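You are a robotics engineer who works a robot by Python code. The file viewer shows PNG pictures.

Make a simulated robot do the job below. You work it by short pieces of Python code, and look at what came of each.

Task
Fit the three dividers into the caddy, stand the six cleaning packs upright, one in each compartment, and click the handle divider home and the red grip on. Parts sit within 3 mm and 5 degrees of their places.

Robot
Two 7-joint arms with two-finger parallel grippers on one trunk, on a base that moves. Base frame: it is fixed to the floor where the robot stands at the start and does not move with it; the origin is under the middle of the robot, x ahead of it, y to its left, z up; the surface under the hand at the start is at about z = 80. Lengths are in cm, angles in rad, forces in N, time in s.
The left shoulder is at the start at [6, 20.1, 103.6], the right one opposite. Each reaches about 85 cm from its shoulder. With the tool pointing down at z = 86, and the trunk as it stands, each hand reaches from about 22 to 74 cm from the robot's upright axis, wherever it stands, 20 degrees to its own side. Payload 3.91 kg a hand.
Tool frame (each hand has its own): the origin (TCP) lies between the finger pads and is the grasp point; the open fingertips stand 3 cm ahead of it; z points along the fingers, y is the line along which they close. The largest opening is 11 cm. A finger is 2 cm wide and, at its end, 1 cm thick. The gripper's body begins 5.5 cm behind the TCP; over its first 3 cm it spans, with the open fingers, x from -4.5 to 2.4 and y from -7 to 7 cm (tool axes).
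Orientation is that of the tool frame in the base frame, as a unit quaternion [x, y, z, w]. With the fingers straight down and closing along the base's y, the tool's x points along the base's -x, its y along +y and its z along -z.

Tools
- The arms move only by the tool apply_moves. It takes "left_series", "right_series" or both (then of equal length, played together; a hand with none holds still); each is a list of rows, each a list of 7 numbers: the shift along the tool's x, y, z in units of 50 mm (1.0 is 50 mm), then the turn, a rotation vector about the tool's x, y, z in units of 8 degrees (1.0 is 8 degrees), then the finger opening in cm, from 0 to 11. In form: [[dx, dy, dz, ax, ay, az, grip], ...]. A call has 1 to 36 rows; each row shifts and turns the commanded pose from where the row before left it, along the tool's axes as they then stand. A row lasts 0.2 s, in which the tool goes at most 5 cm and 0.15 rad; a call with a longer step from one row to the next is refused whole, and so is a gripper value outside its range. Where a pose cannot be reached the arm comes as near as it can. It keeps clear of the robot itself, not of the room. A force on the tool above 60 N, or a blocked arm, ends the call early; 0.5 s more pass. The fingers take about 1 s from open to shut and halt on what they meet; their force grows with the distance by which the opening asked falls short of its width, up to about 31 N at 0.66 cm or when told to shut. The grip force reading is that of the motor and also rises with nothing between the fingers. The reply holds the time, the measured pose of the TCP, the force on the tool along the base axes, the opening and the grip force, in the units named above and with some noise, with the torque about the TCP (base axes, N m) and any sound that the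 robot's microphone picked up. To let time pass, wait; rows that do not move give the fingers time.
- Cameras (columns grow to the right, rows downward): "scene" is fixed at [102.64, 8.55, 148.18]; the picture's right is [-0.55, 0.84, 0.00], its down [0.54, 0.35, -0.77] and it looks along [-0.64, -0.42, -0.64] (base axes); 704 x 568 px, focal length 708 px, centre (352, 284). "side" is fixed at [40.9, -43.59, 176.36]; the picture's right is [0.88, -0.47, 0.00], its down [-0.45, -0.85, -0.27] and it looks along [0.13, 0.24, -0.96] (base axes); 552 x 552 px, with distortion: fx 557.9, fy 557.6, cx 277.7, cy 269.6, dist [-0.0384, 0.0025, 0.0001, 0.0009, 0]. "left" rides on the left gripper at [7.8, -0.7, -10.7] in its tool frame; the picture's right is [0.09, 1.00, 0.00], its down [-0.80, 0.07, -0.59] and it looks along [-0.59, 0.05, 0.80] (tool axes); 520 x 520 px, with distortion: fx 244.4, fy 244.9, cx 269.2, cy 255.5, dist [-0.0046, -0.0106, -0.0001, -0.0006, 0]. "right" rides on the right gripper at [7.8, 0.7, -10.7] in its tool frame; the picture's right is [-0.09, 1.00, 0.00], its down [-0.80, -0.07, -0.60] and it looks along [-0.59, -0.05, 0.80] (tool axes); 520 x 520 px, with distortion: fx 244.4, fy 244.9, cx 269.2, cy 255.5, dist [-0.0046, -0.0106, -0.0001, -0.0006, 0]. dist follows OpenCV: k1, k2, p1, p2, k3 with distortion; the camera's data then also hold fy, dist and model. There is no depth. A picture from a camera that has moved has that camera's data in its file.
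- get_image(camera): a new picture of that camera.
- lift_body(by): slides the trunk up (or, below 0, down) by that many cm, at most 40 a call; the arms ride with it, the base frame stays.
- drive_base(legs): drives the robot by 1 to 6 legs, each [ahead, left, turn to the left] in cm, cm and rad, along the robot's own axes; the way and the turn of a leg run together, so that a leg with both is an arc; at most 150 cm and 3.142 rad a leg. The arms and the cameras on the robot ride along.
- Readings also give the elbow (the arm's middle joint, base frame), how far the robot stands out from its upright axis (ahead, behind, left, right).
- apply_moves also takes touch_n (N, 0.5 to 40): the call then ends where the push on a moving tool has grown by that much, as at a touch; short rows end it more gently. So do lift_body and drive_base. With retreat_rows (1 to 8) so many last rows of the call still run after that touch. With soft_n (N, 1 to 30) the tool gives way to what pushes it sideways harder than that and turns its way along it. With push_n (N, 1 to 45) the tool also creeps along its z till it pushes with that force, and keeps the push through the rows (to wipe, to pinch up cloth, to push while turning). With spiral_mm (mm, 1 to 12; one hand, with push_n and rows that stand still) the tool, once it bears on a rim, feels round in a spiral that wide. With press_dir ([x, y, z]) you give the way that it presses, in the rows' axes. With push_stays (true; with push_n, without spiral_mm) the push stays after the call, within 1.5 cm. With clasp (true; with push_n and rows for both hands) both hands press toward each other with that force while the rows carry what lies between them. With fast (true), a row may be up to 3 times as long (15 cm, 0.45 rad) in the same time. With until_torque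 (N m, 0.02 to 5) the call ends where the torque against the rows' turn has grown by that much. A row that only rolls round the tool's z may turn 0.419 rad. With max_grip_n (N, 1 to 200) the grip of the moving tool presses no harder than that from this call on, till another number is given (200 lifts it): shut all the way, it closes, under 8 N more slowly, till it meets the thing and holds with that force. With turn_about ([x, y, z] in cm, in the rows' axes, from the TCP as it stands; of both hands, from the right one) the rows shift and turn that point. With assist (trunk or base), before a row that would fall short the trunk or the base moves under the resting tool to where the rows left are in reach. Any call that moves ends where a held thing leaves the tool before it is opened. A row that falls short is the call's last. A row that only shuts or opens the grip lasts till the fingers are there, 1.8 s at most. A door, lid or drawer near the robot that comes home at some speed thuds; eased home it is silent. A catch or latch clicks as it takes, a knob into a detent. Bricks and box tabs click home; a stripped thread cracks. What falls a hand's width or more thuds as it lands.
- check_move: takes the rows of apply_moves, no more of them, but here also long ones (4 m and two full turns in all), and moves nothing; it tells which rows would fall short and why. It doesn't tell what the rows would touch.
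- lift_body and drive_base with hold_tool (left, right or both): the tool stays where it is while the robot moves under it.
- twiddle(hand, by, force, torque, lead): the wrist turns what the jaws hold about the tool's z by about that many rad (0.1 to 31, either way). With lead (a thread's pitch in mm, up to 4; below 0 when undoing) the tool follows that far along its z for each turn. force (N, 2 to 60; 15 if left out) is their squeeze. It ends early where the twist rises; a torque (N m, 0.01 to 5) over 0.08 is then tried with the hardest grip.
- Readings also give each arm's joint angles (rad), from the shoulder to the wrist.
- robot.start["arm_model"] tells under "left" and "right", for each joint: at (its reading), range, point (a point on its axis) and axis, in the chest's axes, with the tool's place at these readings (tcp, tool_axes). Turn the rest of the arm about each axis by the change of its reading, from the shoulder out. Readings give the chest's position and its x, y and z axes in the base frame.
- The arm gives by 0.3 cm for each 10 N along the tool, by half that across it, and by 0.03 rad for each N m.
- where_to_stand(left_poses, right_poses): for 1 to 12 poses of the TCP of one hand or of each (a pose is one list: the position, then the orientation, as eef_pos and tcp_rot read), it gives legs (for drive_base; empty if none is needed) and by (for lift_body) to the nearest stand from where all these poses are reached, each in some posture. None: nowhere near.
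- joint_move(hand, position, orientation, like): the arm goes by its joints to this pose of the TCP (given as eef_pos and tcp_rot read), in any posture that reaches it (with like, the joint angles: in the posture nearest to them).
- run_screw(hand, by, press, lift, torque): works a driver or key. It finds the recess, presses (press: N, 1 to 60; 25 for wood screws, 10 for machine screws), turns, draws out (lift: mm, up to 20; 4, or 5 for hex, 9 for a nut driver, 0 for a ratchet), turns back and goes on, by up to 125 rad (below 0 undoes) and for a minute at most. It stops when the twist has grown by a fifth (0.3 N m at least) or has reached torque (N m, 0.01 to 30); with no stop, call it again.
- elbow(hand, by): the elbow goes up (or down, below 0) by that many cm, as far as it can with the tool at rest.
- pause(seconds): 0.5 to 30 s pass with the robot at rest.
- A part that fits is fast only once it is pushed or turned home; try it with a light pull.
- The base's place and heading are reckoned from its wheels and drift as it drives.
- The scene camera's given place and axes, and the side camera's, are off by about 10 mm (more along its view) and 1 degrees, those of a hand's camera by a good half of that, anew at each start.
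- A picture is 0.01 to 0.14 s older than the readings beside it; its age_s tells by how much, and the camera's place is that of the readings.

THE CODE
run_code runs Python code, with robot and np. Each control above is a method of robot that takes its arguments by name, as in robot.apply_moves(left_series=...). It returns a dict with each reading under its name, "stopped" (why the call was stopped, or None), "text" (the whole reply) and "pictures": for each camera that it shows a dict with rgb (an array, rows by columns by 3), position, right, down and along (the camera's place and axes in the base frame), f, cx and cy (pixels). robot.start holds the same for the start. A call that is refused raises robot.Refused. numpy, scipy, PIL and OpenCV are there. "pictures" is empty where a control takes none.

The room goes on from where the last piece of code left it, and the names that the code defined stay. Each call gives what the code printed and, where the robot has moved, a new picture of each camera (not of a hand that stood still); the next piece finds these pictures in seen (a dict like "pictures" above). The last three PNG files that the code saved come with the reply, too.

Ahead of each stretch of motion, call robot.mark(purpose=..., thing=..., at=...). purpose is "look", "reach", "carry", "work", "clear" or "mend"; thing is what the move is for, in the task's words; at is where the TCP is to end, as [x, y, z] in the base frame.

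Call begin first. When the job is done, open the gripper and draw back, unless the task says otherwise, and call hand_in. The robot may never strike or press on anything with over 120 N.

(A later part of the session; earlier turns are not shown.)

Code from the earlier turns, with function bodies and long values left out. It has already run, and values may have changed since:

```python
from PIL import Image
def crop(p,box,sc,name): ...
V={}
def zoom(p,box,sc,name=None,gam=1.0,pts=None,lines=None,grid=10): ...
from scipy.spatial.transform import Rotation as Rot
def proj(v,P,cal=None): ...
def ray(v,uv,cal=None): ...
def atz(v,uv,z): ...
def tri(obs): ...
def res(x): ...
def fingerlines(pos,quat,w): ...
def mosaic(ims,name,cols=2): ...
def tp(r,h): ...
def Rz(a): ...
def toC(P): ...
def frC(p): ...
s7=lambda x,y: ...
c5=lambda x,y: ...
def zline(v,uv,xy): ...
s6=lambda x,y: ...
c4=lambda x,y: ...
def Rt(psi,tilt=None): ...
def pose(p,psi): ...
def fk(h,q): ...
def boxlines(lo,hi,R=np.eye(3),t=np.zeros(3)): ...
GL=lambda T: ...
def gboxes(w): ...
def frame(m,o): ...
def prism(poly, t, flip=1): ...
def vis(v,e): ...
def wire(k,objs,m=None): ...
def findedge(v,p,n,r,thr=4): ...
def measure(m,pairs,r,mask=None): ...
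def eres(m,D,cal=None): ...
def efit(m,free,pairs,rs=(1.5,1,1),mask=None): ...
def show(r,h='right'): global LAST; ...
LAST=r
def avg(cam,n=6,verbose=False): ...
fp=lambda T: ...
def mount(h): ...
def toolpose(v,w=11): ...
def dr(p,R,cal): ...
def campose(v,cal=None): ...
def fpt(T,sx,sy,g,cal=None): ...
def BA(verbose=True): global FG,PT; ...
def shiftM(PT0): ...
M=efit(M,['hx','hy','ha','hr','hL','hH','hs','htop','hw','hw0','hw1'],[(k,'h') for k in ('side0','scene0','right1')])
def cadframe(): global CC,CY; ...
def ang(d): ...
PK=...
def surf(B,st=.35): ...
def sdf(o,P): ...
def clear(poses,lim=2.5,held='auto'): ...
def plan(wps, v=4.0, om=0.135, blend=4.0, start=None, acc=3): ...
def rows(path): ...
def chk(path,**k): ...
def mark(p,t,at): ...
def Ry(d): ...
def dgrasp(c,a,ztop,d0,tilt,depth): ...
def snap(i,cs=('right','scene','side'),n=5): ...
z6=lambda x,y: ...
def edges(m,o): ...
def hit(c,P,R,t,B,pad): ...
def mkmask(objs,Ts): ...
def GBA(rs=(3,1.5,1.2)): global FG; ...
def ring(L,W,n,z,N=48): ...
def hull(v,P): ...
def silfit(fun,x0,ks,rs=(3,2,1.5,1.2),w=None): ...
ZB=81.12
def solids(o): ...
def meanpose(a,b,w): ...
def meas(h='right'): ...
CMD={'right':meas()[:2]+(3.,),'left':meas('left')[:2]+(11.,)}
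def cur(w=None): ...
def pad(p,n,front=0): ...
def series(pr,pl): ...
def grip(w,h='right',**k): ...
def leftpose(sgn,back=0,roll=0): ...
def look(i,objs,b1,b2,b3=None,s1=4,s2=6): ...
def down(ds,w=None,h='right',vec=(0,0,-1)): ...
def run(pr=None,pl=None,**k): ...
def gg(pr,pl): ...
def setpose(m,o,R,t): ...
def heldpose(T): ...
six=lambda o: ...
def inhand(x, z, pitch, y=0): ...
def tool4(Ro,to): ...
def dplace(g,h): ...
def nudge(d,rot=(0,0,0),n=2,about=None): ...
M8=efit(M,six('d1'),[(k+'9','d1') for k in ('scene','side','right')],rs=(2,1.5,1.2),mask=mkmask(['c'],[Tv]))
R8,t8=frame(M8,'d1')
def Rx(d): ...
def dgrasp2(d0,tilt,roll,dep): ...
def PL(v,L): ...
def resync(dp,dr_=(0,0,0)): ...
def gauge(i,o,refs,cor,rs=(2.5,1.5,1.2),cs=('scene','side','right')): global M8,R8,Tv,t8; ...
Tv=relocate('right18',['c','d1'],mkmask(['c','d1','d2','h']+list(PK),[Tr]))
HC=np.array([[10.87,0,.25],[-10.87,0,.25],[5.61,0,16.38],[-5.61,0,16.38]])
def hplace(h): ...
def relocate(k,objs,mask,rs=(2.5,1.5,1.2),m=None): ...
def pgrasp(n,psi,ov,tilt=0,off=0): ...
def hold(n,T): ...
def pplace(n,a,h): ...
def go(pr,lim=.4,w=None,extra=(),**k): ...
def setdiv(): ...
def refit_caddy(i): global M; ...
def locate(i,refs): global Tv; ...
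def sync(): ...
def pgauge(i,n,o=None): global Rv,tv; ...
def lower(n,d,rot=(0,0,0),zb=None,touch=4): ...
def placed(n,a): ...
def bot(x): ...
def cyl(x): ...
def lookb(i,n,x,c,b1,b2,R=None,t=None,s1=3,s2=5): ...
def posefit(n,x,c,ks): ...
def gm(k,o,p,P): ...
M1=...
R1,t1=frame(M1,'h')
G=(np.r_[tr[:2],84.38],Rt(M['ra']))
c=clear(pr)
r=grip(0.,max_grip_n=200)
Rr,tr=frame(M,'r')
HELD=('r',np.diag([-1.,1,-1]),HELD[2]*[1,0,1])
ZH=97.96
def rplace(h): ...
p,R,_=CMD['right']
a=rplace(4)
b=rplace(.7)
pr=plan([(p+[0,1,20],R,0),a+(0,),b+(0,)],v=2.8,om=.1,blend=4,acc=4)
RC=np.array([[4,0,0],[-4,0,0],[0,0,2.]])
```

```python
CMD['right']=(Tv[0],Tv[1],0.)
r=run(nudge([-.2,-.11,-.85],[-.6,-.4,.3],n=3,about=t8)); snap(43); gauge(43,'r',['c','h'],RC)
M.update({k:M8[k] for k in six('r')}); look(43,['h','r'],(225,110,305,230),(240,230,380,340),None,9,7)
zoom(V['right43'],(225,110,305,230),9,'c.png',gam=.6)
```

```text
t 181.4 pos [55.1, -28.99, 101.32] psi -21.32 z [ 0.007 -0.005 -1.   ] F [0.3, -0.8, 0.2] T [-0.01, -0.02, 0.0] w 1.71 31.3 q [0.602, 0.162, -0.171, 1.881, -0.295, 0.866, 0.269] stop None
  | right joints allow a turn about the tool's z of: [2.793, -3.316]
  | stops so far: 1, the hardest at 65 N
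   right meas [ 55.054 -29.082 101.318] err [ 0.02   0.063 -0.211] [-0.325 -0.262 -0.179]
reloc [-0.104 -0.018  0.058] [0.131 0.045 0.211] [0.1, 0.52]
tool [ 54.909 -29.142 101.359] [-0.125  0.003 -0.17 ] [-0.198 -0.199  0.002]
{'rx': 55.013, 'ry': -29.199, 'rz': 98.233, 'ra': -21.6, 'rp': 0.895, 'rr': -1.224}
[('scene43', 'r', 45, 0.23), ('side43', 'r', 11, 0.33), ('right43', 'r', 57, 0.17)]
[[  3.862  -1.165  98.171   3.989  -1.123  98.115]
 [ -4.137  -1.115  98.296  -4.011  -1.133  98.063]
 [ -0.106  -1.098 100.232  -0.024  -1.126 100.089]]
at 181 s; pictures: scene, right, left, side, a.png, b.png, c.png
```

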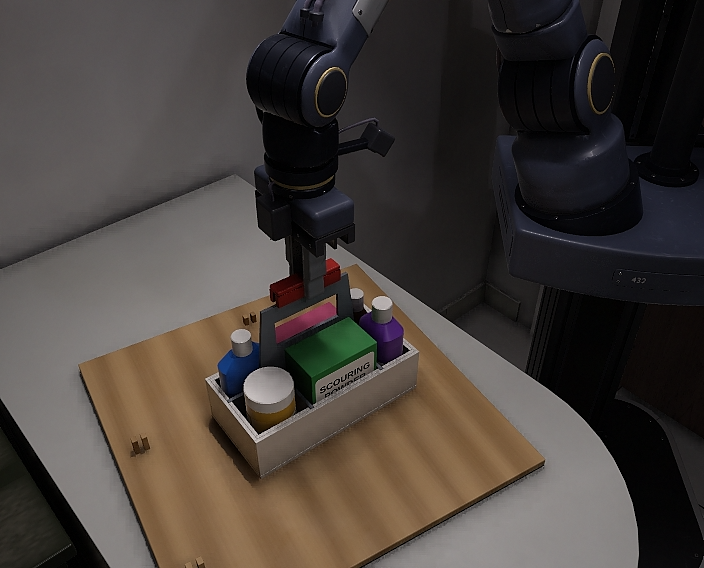

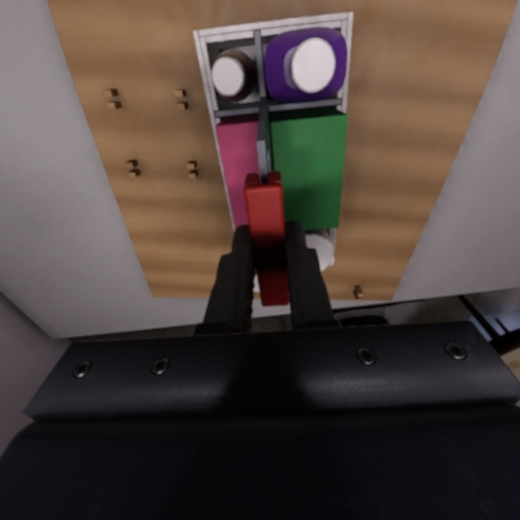

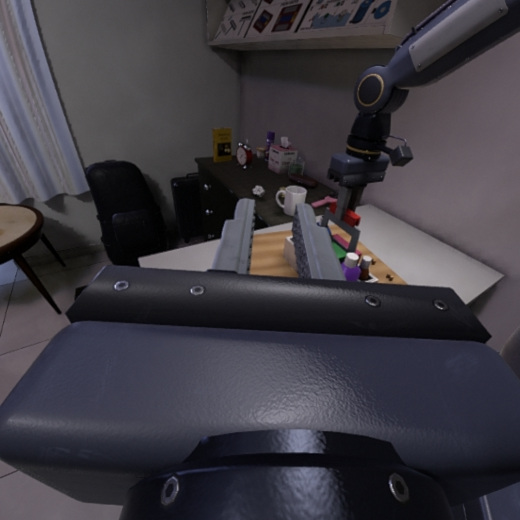

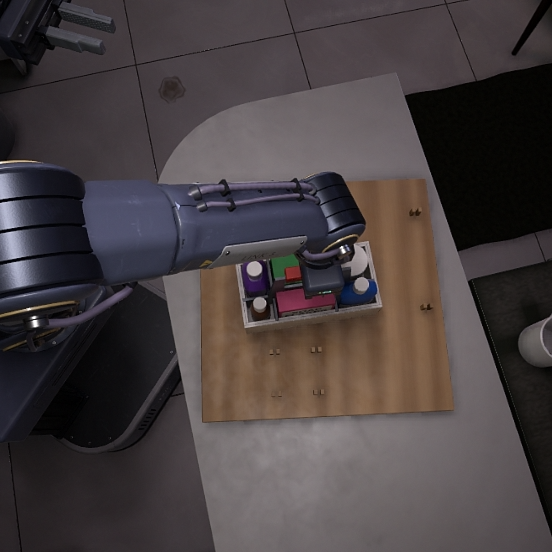

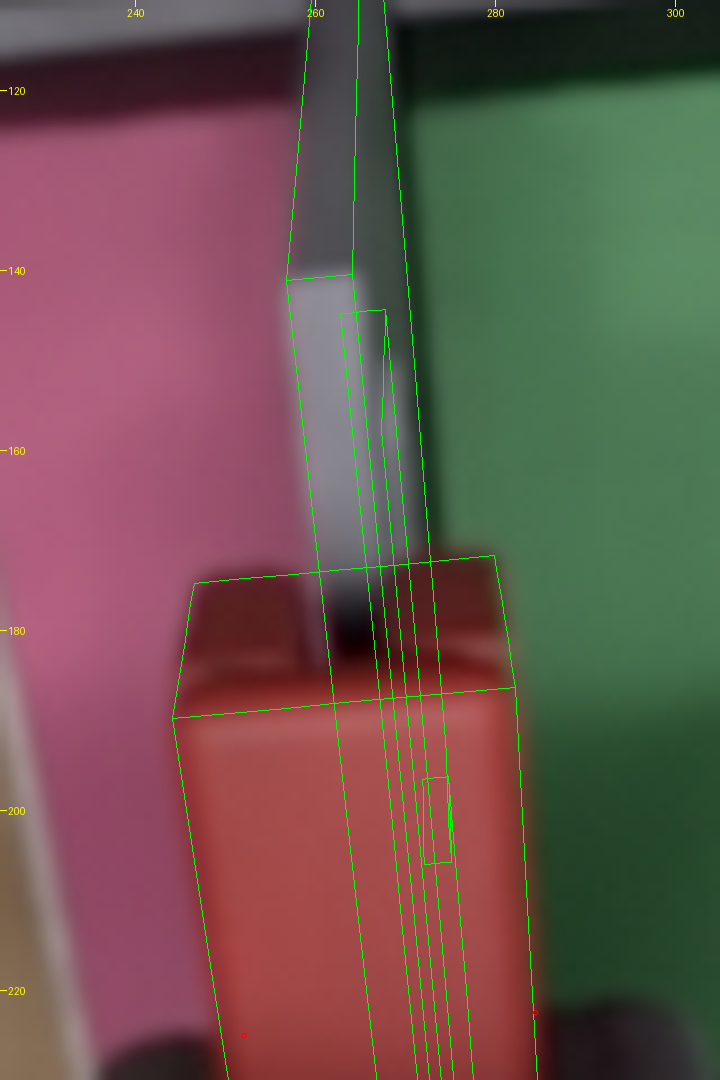

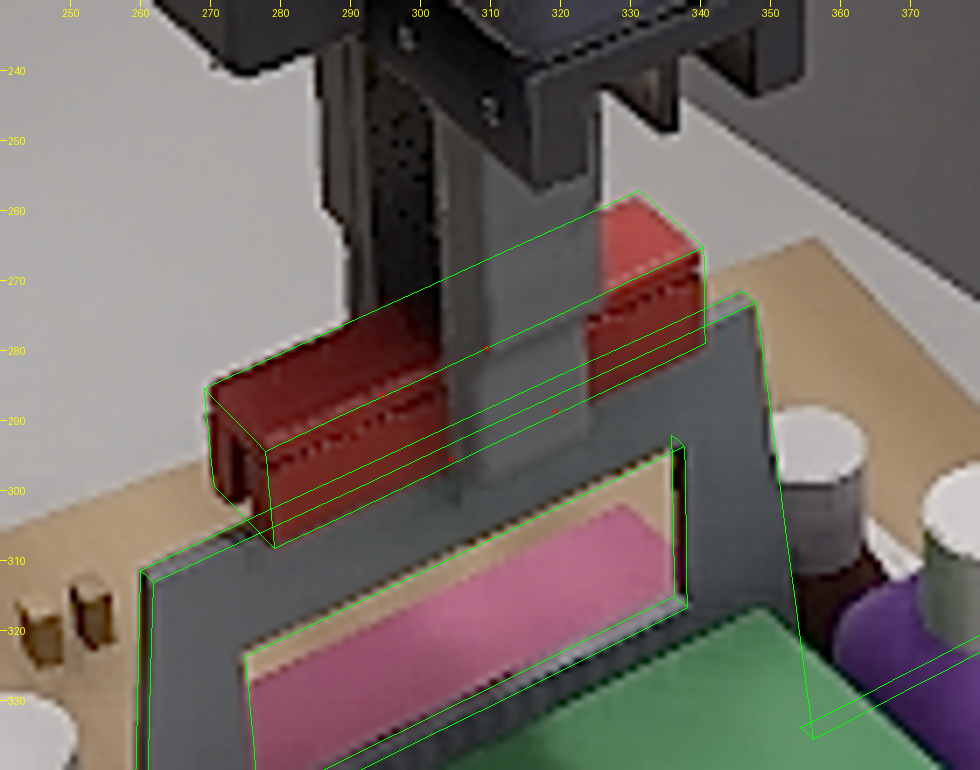

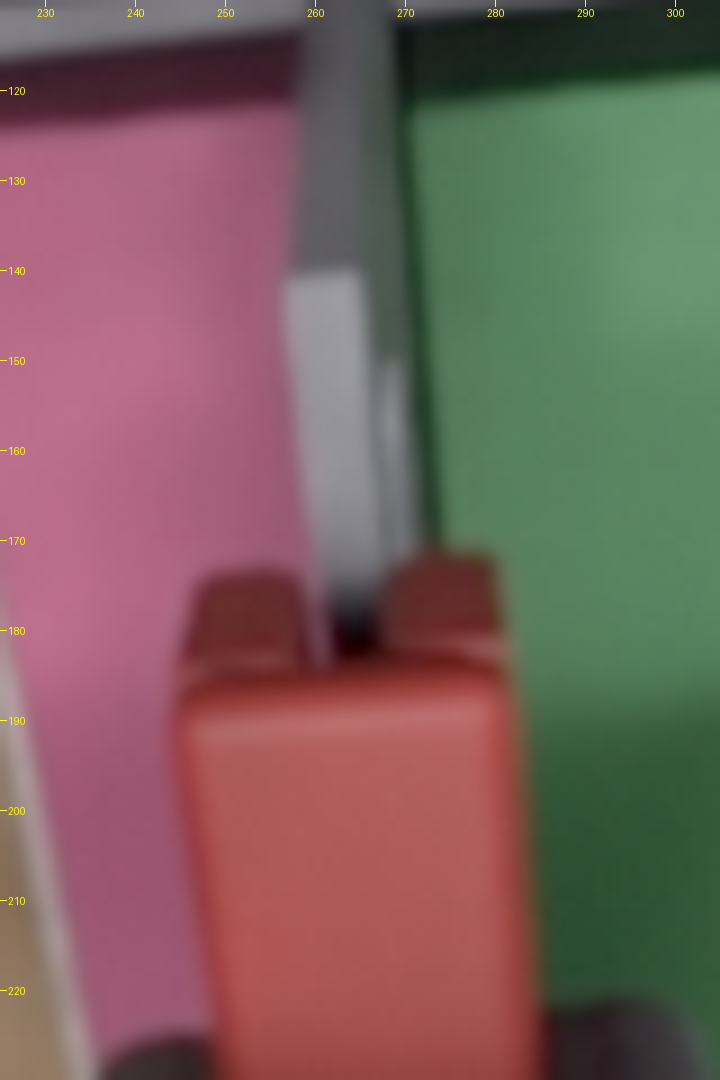

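```python
sync(); z20=CMD['right'][0][2]
pr=down([.02,.06,.1,.12,.15]+[.2]*4+[.12]*8); pr=[pr[0]]+[(p+Rz(CY)@[.07,.045,0],R,g) for p,R,g in pr[1:]]
mark('work','red grip',rplace(-1.4)[0])
r=run(pr,touch_n=5); print('travel',z20-CMD['right'][0][2])
snap(44); gauge(44,'r',['c','h'],RC)
M.update({k:M8[k] for k in six('r')}); look(44,['h','r'],(225,110,305,230),(240,230,380,340),None,6,7)
```

```text
t 185.2 pos [55.13, -29.18, 99.62] psi -21.32 z [ 0.004 -0.003 -1.   ] F [1.9, -0.3, 0.4] T [0.05, 0.12, -0.01] w 1.71 31.2 q [0.613, 0.201, -0.176, 1.892, -0.291, 0.817, 0.265] stop stopped in row 16 (right hand): the force on the tool changed by as much as was asked; the commanded pose now lies on the row's line, as far along as the tool got
  | right joints allow a turn about the tool's z of: [3.84, -3.316]
  | heard: snap
  | stops so far: 1, the hardest at 65 N
  | stopped in row 16 (right hand): the force on the tool changed by as much as was asked; the commanded pose now lies on the row's line, as far along as the tool got
   right meas [ 55.195 -29.205  99.654] err [ 0.161 -0.098 -0.001] [ 0.057  0.116 -0.02 ]
travel 1.6913559322034217
reloc [-0.196  0.033 -0.009] [0.132 0.113 0.063] [0.16, 0.52]
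tool [ 55.047 -29.165  99.657] [ 0.013 -0.058  0.002] [0.151 0.19  0.084]
{'rx': 55.166, 'ry': -29.219, 'rz': 96.51, 'ra': -21.508, 'rp': 0.661, 'rr': -0.923}
[('scene44', 'r', 44, 0.17), ('side44', 'r', 11, 0.26), ('right44', 'r', 55, 0.24)]
[[ 4.012 -1.123 96.464  4.116 -1.093 96.4  ]
 [-3.987 -1.086 96.556 -3.884 -1.103 96.373]
 [ 0.036 -1.072 98.51   0.11  -1.097 98.386]]
at 185 s; pictures: scene, right, left, side, a.png, b.png
```

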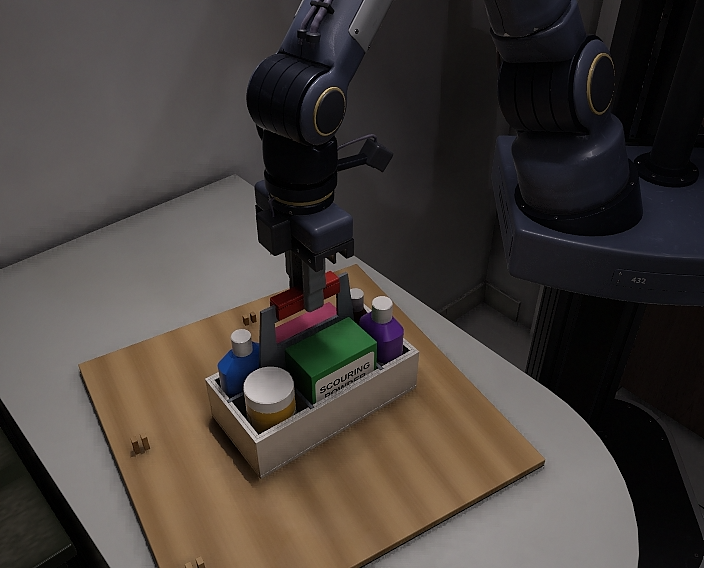

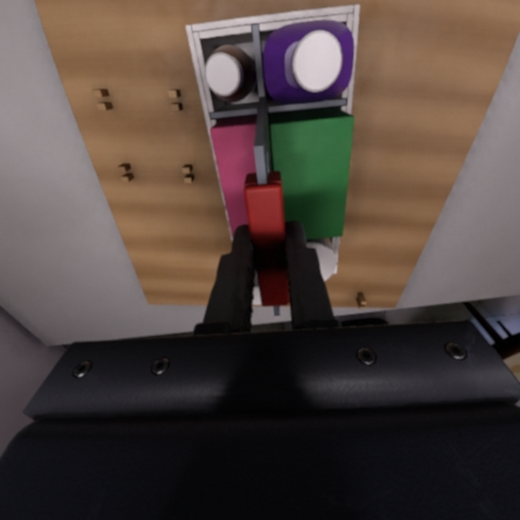

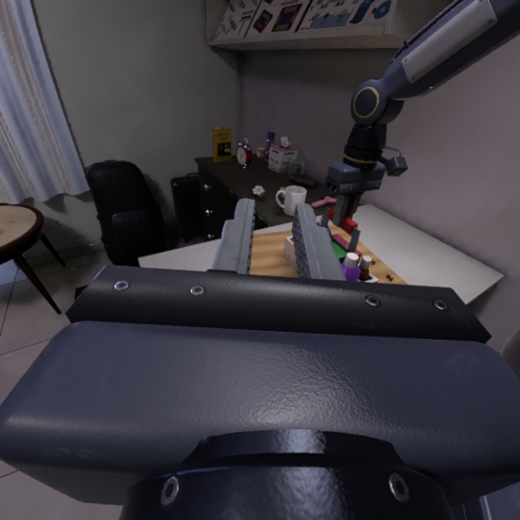

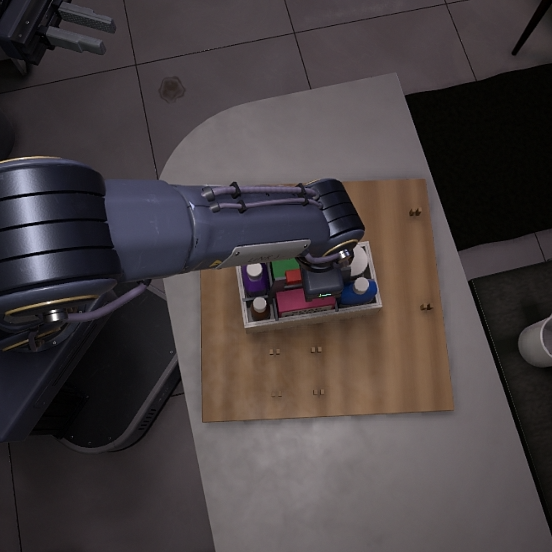

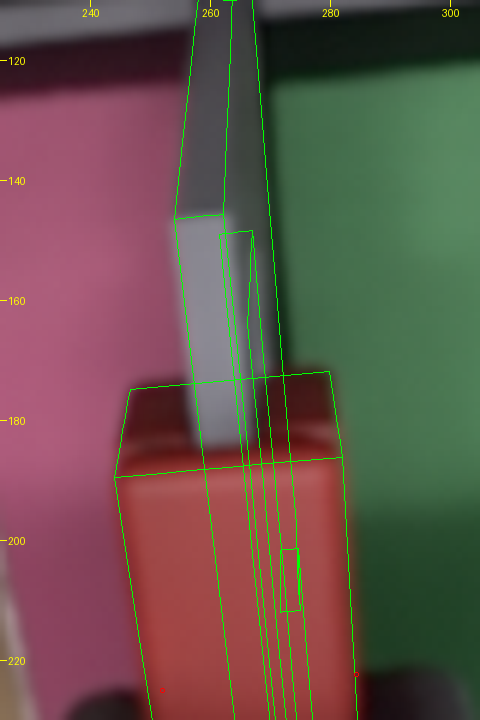

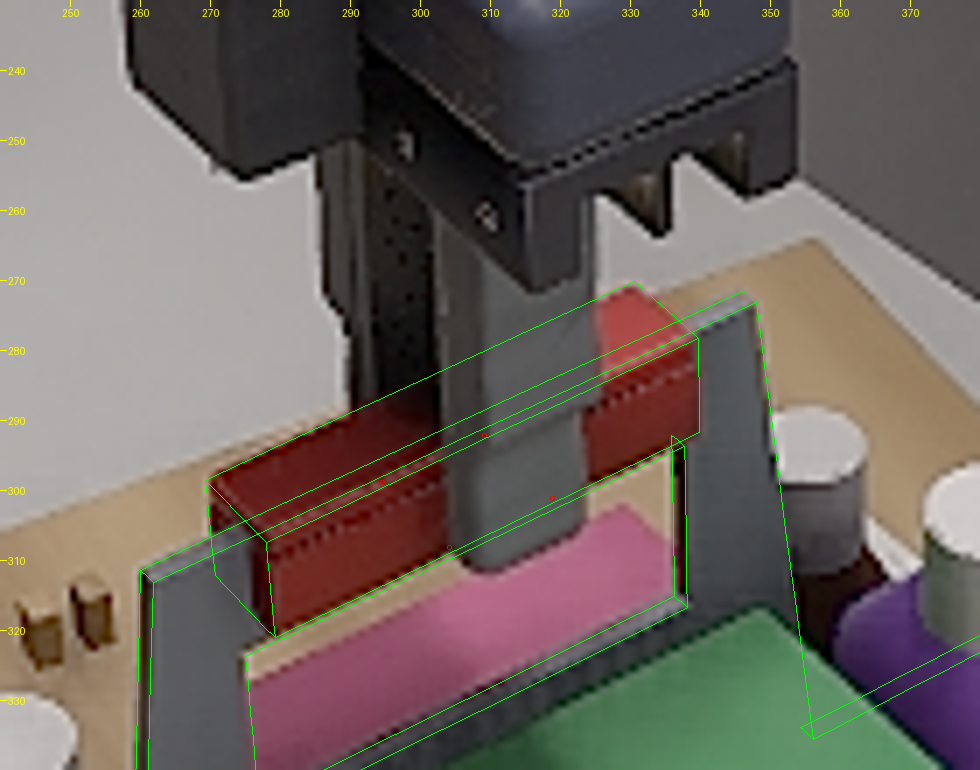

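```python
mark('work','red grip and handle divider',CMD['right'][0])
r=run(down([.1]*7),touch_n=15)
pr=down([.09,.09,0,0,0],vec=(0,0,1)); assert pr[-1][0][2]>pr[0][0][2]
r=run(pr)
snap(45); gauge(45,'r',['c','h'],RC)
```

```text
t 187.2 pos [55.13, -29.18, 99.62] psi -21.32 z [ 0.004 -0.003 -1.   ] F [-0.3, 0.0, -1.1] T [0.08, 0.07, -0.01] w 1.71 31.0 q [0.613, 0.201, -0.178, 1.89, -0.29, 0.819, 0.264] stop stopped in row 7 (right hand): the force on the tool changed by as much as was asked; the commanded pose now lies on the row's line, as far along as the tool got
  | right joints allow a turn about the tool's z of: [3.84, -3.316]
  | stops so far: 1, the hardest at 65 N
  | stopped in row 7 (right hand): the force on the tool changed by as much as was asked; the commanded pose now lies on the row's line, as far along as the tool got
   right meas [ 55.195 -29.203  99.653] err [ 0.161 -0.096 -0.   ] [ 0.068  0.117 -0.02 ]
t 188.2 pos [55.05, -29.26, 99.67] psi -21.20 z [ 0.007 -0.003 -1.   ] F [1.5, 0.0, 0.0] T [-0.01, -0.04, -0.02] w 1.71 30.9 q [0.611, 0.194, -0.178, 1.897, -0.293, 0.815, 0.265] stop None
  | right_mean force: [1.44, -0.1, -0.23]
  | right joints allow a turn about the tool's z of: [3.84, -3.316]
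  | heard: pop
  | stops so far: 1, the hardest at 65 N
   right meas [ 55.043 -29.245  99.681] err [ 0.009 -0.138 -0.153] [ 0.075 -0.03   0.061]
reloc [-0.043  0.052  0.118] [0.006 0.119 0.057] [0.13, 0.32]
tool [ 54.974 -29.17   99.795] [-0.06  -0.063 -0.038] [0.103 0.13  0.127]
{'rx': 55.071, 'ry': -29.223, 'rz': 96.676, 'ra': -21.482, 'rp': 0.969, 'rr': -1.188}
[('scene45', 'r', 42, 0.27), ('side45', 'r', 11, 0.38), ('right45', 'r', 55, 0.2)]
[[ 3.925 -1.159 96.608  4.054 -1.122 96.543]
 [-4.074 -1.125 96.744 -3.946 -1.138 96.506]
 [-0.041 -1.1   98.675  0.045 -1.128 98.525]]
at 188 s; pictures: scene, left, side
```

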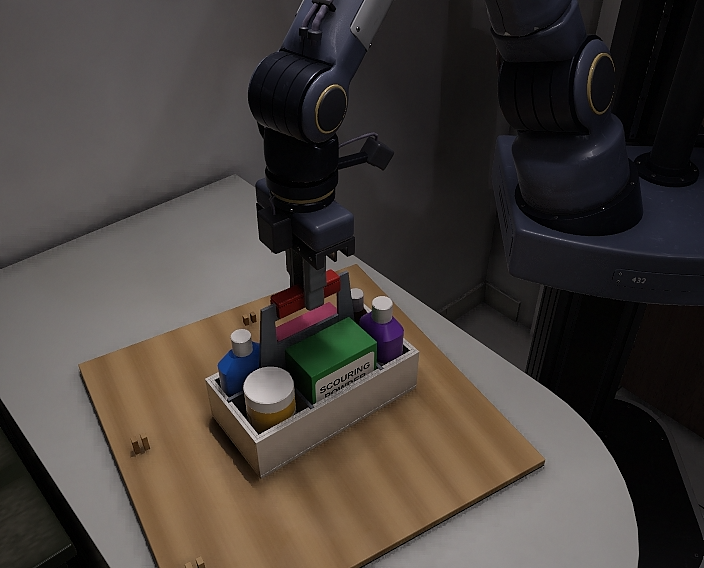

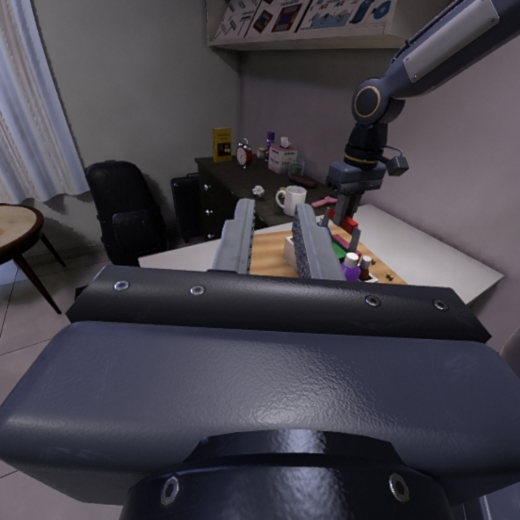

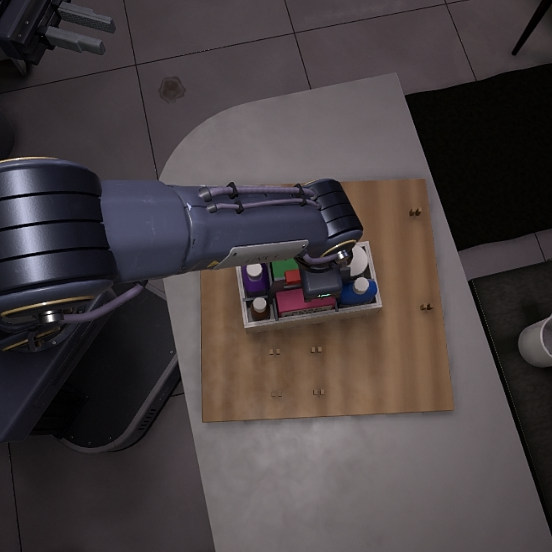

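```python
ims=[zoom(V['right%d'%i],(215,90,315,230),5,gam=.7,grid=20) for i in (43,44,45)]
mosaic(ims,'a.png',3)
ims=[zoom(V['scene%d'%i],(240,230,380,380),5,gam=.6,grid=20) for i in (44,45)]
mosaic(ims,'b.png',2)
d=V['scene45']['fl']-V['scene44']['fl']
im=Image.fromarray(np.clip(128+4*d,0,255).astype(np.uint8)).crop((200,200,420,420)).resize((880,880),Image.BICUBIC); im.save('c.png')
```

```text
at 188 s; pictures: a.png, b.png, c.png
```

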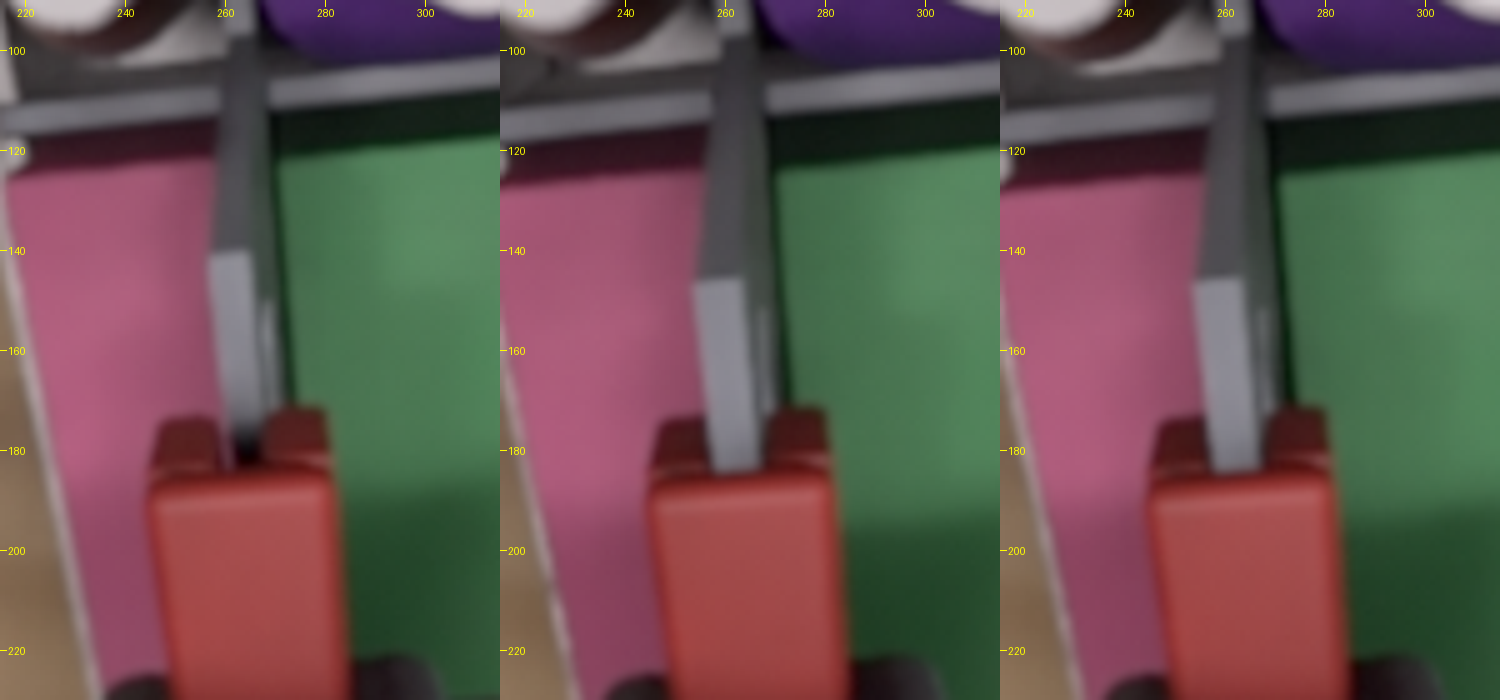

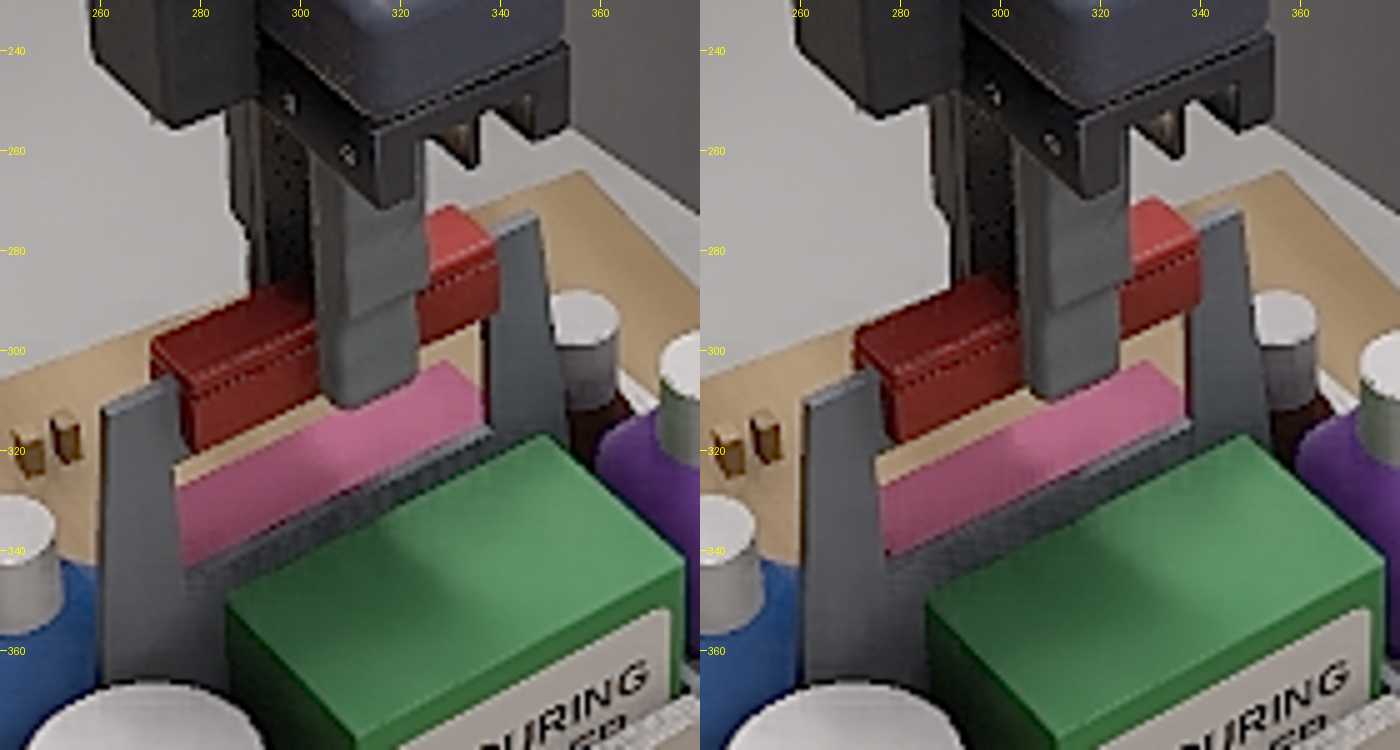

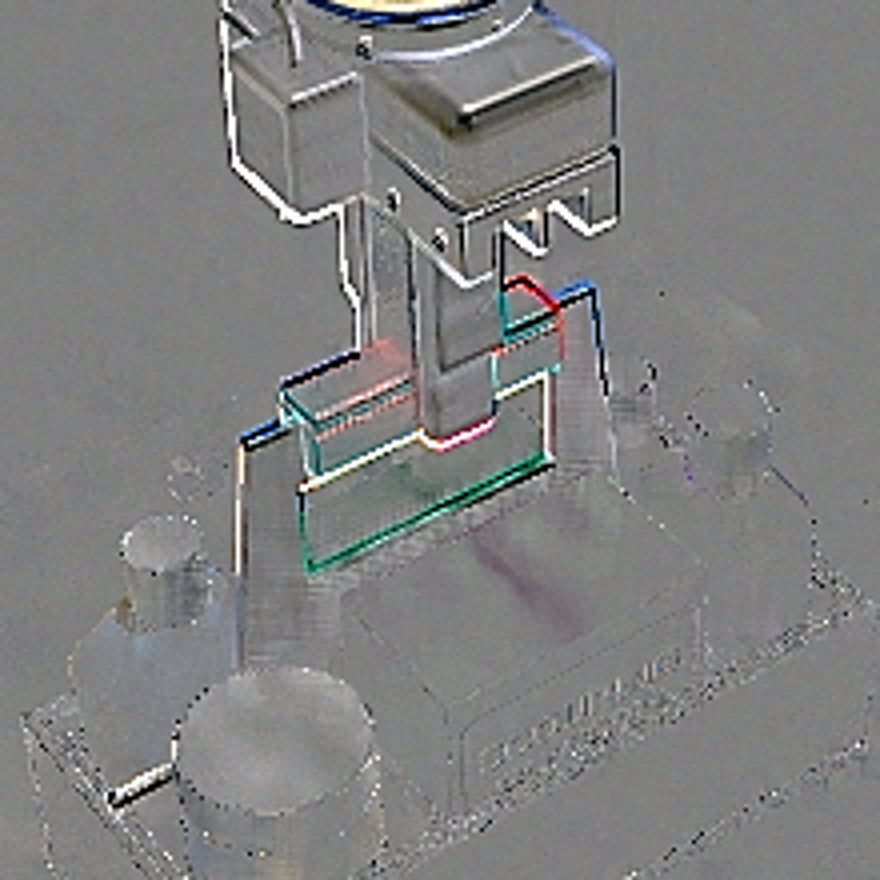

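```python
print(LAST['text'])
print(CMD['right'][0], meas()[0])
print(HC)
for i in (44,45):
    Tr=meas()
    Mh=efit(M,six('h'),[(k+str(i),'h') for k in ('scene','side','right')],rs=(2.5,1.5,1.2),mask=mkmask(['c','d1','d2','r']+list(PK),[Tr]))
    R_,t_=frame(Mh,'h'); print(i); print(toC(HC@R_.T+t_))
print([k for k in V.keys()])
```

```text
clock: 188.2
left_eef_pos: [43.38, 10.19, 115.12]
left_tcp_rot: [0.646, -0.288, 0.646, 0.286]
left_ft_force: [0.7, 0.3, -0.2]
left_mean force: [0.0, -0.16, -0.12]
left_torque: [-0.02, -0.01, -0.02]
left_grip_width: 2.44
left_gripper_force: 0.1
left_joint angles: [0.698, 1.332, 1.442, 2.201, 0.742, -0.171, 0.906]
left_elbow: [12.12, 50.88, 111.69]
right_eef_pos: [55.05, -29.26, 99.67]
right_tcp_rot: [0.184, 0.983, -0.001, 0.004]
right_ft_force: [1.5, 0.0, 0.0]
right_mean force: [1.44, -0.1, -0.23]
right_torque: [-0.01, -0.04, -0.02]
right_grip_width: 1.71
right_gripper_force: 30.9
right_joint angles: [0.611, 0.194, -0.178, 1.897, -0.293, 0.815, 0.265]
right_elbow: [31.98, -26.88, 141.49]
right joints allow a turn about the tool's z of: [3.84, -3.316]
trunk travel left (down, up): [-56.1, 2.9]
robot x, y, heading: [5.45, -1.93, 0.5]
stands out: [43.2, 28.7, 49.5, 53.7]
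chest position: [5.17, -1.43, 111.67]
chest axes: [[0.8771, 0.4803, -0.0016], [-0.4803, 0.8771, 0.0006], [0.0017, 0.0003, 1.0]]
heard: pop
stops so far: 1, the hardest at 65 N
[ 55.034 -29.107  99.834] [ 55.043 -29.245  99.681]
[[ 10.87   0.     0.25]
 [-10.87   0.     0.25]
 [  5.61   0.    16.38]
 [ -5.61   0.    16.38]]
{'hx': 55.19, 'hy': -29.165, 'hz': 81.674, 'ha': -21.037, 'hp': -0.032, 'hr': 0.203}
[('scene44', 'h', 116, 0.18), ('side44', 'h', 30, 0.24), ('right44', 'h', 76, 0.43)]
44
[[ 10.886  -1.007  81.93 ]
 [-10.854  -1.085  81.918]
 [  5.617  -1.083  98.057]
 [ -5.603  -1.123  98.051]]
{'hx': 55.07, 'hy': -29.269, 'hz': 81.799, 'ha': -21.094, 'hp': -0.08, 'hr': -0.235}
[('scene45', 'h', 105, 0.22), ('side45', 'h', 30, 0.21), ('right45', 'h', 109, 0.5)]
45
[[ 10.811  -1.155  82.064]
 [-10.929  -1.212  82.033]
 [  5.528  -1.103  98.186]
 [ -5.692  -1.132  98.171]]
['scene0', 'side0', 'left0', 'right0', 'scene1', 'side1', 'left1', 'right1', 'right2', 'scene2', 'side2', 'right3', 'scene3', 'side3', 'right4', 'scene4', 'side4', 'scene5', 'side5', 'left5', 'right5', 'scene6', 'side6', 'left6', 'right6', 'scene7', 'side7', 'left7', 'right7', 'right8', 'scene8', 'side8', 'right9', 'scene9', 'side9', 'right10', 'scene10', 'side10', 'right11', 'scene11', 'side11', 'right12', 'right13', 'scene13', 'side13', 'right14', 'scene14', 'side14', 'right15', 'scene15', 'side15', 'right16', 'right17', 'scene17', 'side17', 'right18', 'scene18', 'side18', 'right19', 'scene19', 'side19', 'right20', 'scene20', 'side20', 'right21', 'scene21', 'side21', 'right22', 'scene22', 'side22', 'right23', 'scene23', 'side23', 'right24', 'right25', 'scene25', 'side25', 'right26', 'scene26', 'side26', 'right27', 'right28', 'scene28', 'side28', 'right29', 'scene29', 'side29', 'right30', 'right31',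 'scene31', 'side31', 'right32', 'scene32', 'side32', 'right33', 'right34', 'scene34', 'side34', 'right35', 'scene35', 'side35', 'right36', 'scene36', 'side36', 'right37', 'scene37', 'side37', 'right38', 'right39', 'scene39', 'side39', 'right40', 'scene40', 'side40', 'right41', 'scene41', 'side41', 'right42', 'scene42', 'side42', 'right43', 'scene43', 'side43', 'right44', 'scene44', 'side44', 'right45', 'scene45', 'side45']
at 188 s; pictures: none, as the robot has not moved
```

```python
Image.fromarray(V['scene0']['rgb']).save('a.png')
ims=[]
for i in (17,18,19,20,21,22):
    ims.append(zoom(V['scene%d'%i],(180,200,460,470),2,gam=.6,grid=0))
mosaic(ims,'b.png',3)
zoom(V['side45'],(150,200,450,480),3,'c.png',gam=.7,grid=20)
```

```text
at 188 s; pictures: a.png, b.png, c.png
```

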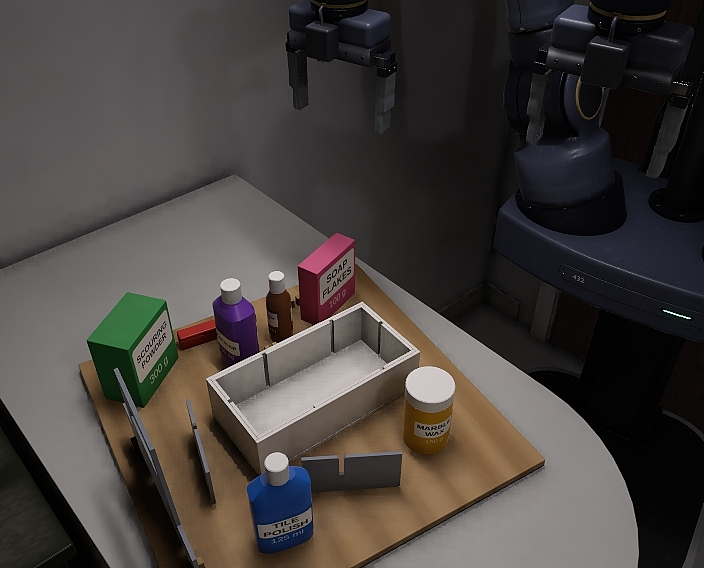

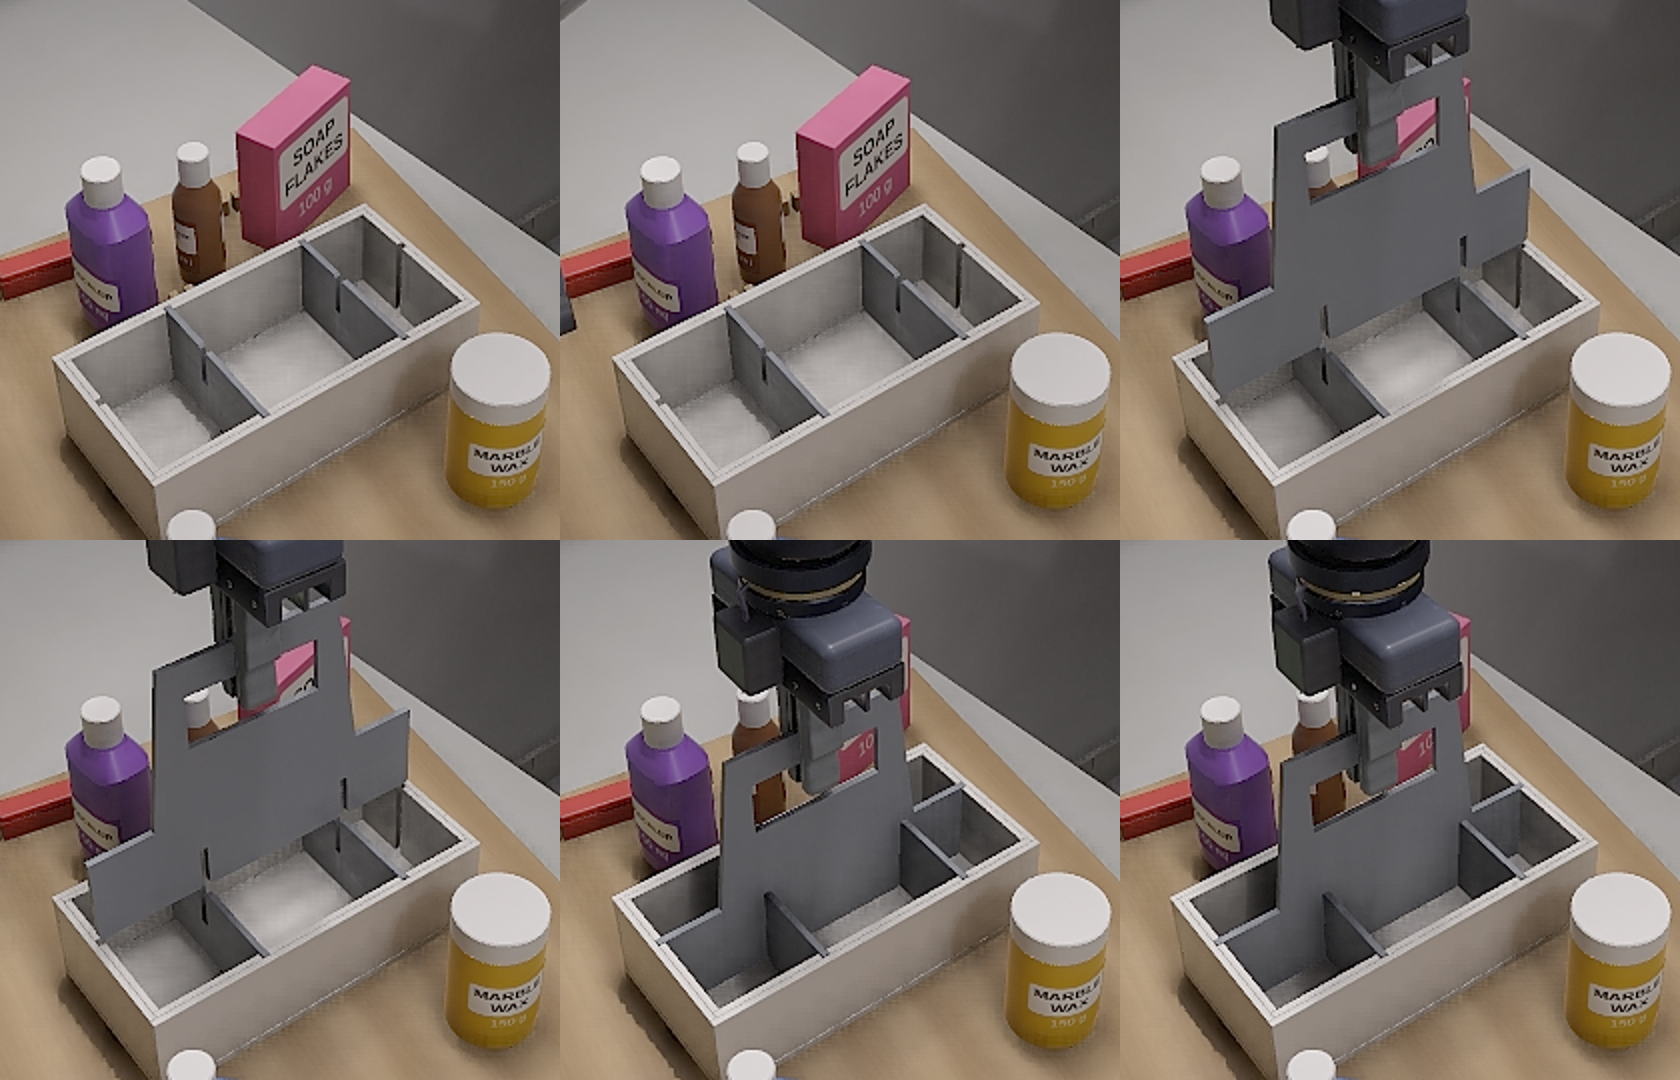

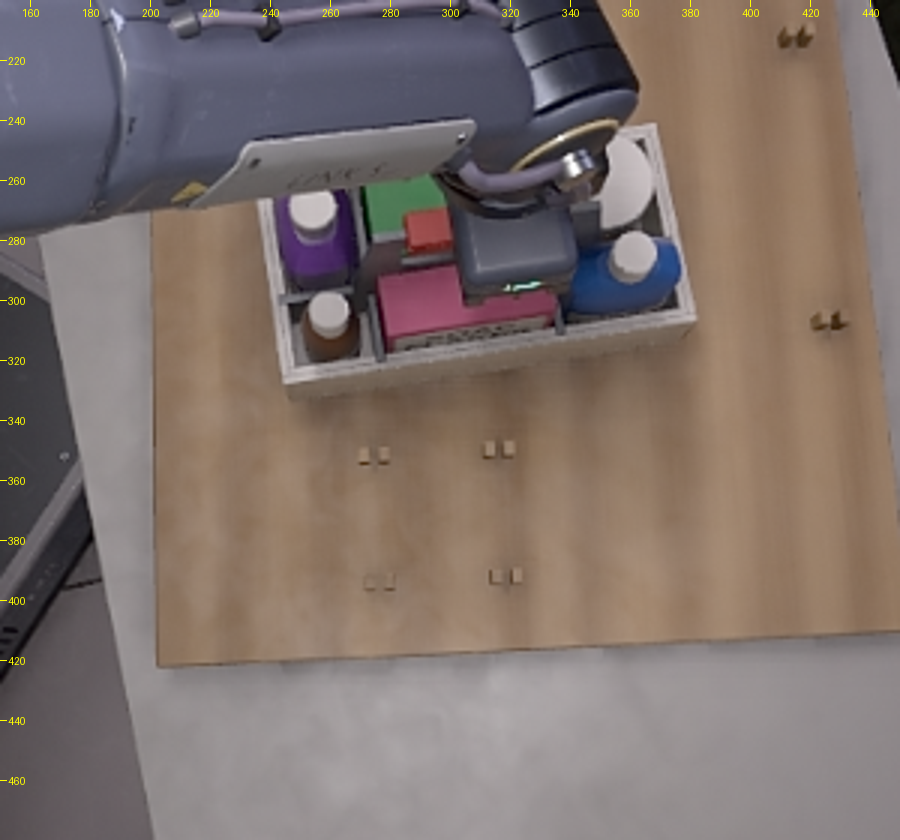

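```python
p0=CMD['right'][0].copy()
mark('mend','handle divider',p0+[0,0,1.2])
r=run(nudge([0.06,0.03,1.2],n=6),touch_n=4)
print(r['text'])
snap(46)
Tr=meas()
Mh=dict(M); Mh['hz']=M['hz']+1.3
Mh=efit(Mh,six('h'),[(k+'46','h') for k in ('scene','side','right')],rs=(3,2,1.5,1.2),mask=mkmask(['c','d1','d2']+list(PK),[Tr]))
R_,t_=frame(Mh,'h'); print(toC(HC@R_.T+t_))
d=V['scene46']['fl']-V['scene44']['fl']
Image.fromarray(np.clip(128+3*d,0,255).astype(np.uint8)).crop((190,220,440,470)).resize((1000,1000),Image.BICUBIC).save('c.png')
```

```text
t 189.7 pos [55.26, -29.24, 100.89] psi -21.20 z [ 0.004 -0.003 -1.   ] F [0.2, -0.2, -1.2] T [0.01, 0.03, -0.03] w 1.71 30.6 q [0.602, 0.175, -0.175, 1.88, -0.293, 0.857, 0.267] stop None
  | right joints allow a turn about the tool's z of: [2.793, -3.316]
  | stops so far: 1, the hardest at 65 N
   right meas [ 55.202 -29.194 100.902] err [ 0.102 -0.093 -0.131] [0.054 0.052 0.049]
clock: 189.7
left_eef_pos: [43.38, 10.2, 115.11]
left_tcp_rot: [0.646, -0.287, 0.646, 0.287]
left_ft_force: [0.3, -0.9, 0.8]
left_torque: [-0.01, 0.03, 0.0]
left_grip_width: 2.44
left_gripper_force: 0.1
left_joint angles: [0.698, 1.332, 1.442, 2.201, 0.742, -0.171, 0.906]
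left_elbow: [12.12, 50.88, 111.69]
right_eef_pos: [55.26, -29.24, 100.89]
right_tcp_rot: [0.184, 0.983, -0.001, 0.002]
right_ft_force: [0.2, -0.2, -1.2]
right_torque: [0.01, 0.03, -0.03]
right_grip_width: 1.71
right_gripper_force: 30.6
right_joint angles: [0.602, 0.175, -0.175, 1.88, -0.293, 0.857, 0.267]
right_elbow: [31.47, -26.71, 141.68]
right joints allow a turn about the tool's z of: [2.793, -3.316]
trunk travel left (down, up): [-56.1, 2.9]
robot x, y, heading: [5.45, -1.93, 0.5]
stands out: [43.2, 28.7, 49.5, 53.8]
chest position: [5.16, -1.44, 111.67]
chest axes: [[0.8771, 0.4803, -0.0015], [-0.4803, 0.8771, 0.0005], [0.0016, 0.0003, 1.0]]
stops so far: 1, the hardest at 65 N
{'hx': 55.203, 'hy': -29.22, 'hz': 82.962, 'ha': -21.235, 'hp': 0.013, 'hr': -0.233}
[('scene46', 'h', 143, 0.23), ('side46', 'h', 45, 0.41), ('right46', 'h', 100, 0.5)]
[[ 10.918  -1.088  83.209]
 [-10.822  -1.092  83.214]
 [  5.661  -1.024  99.34 ]
 [ -5.559  -1.025  99.343]]
at 190 s; pictures: scene, right, side, c.png
```

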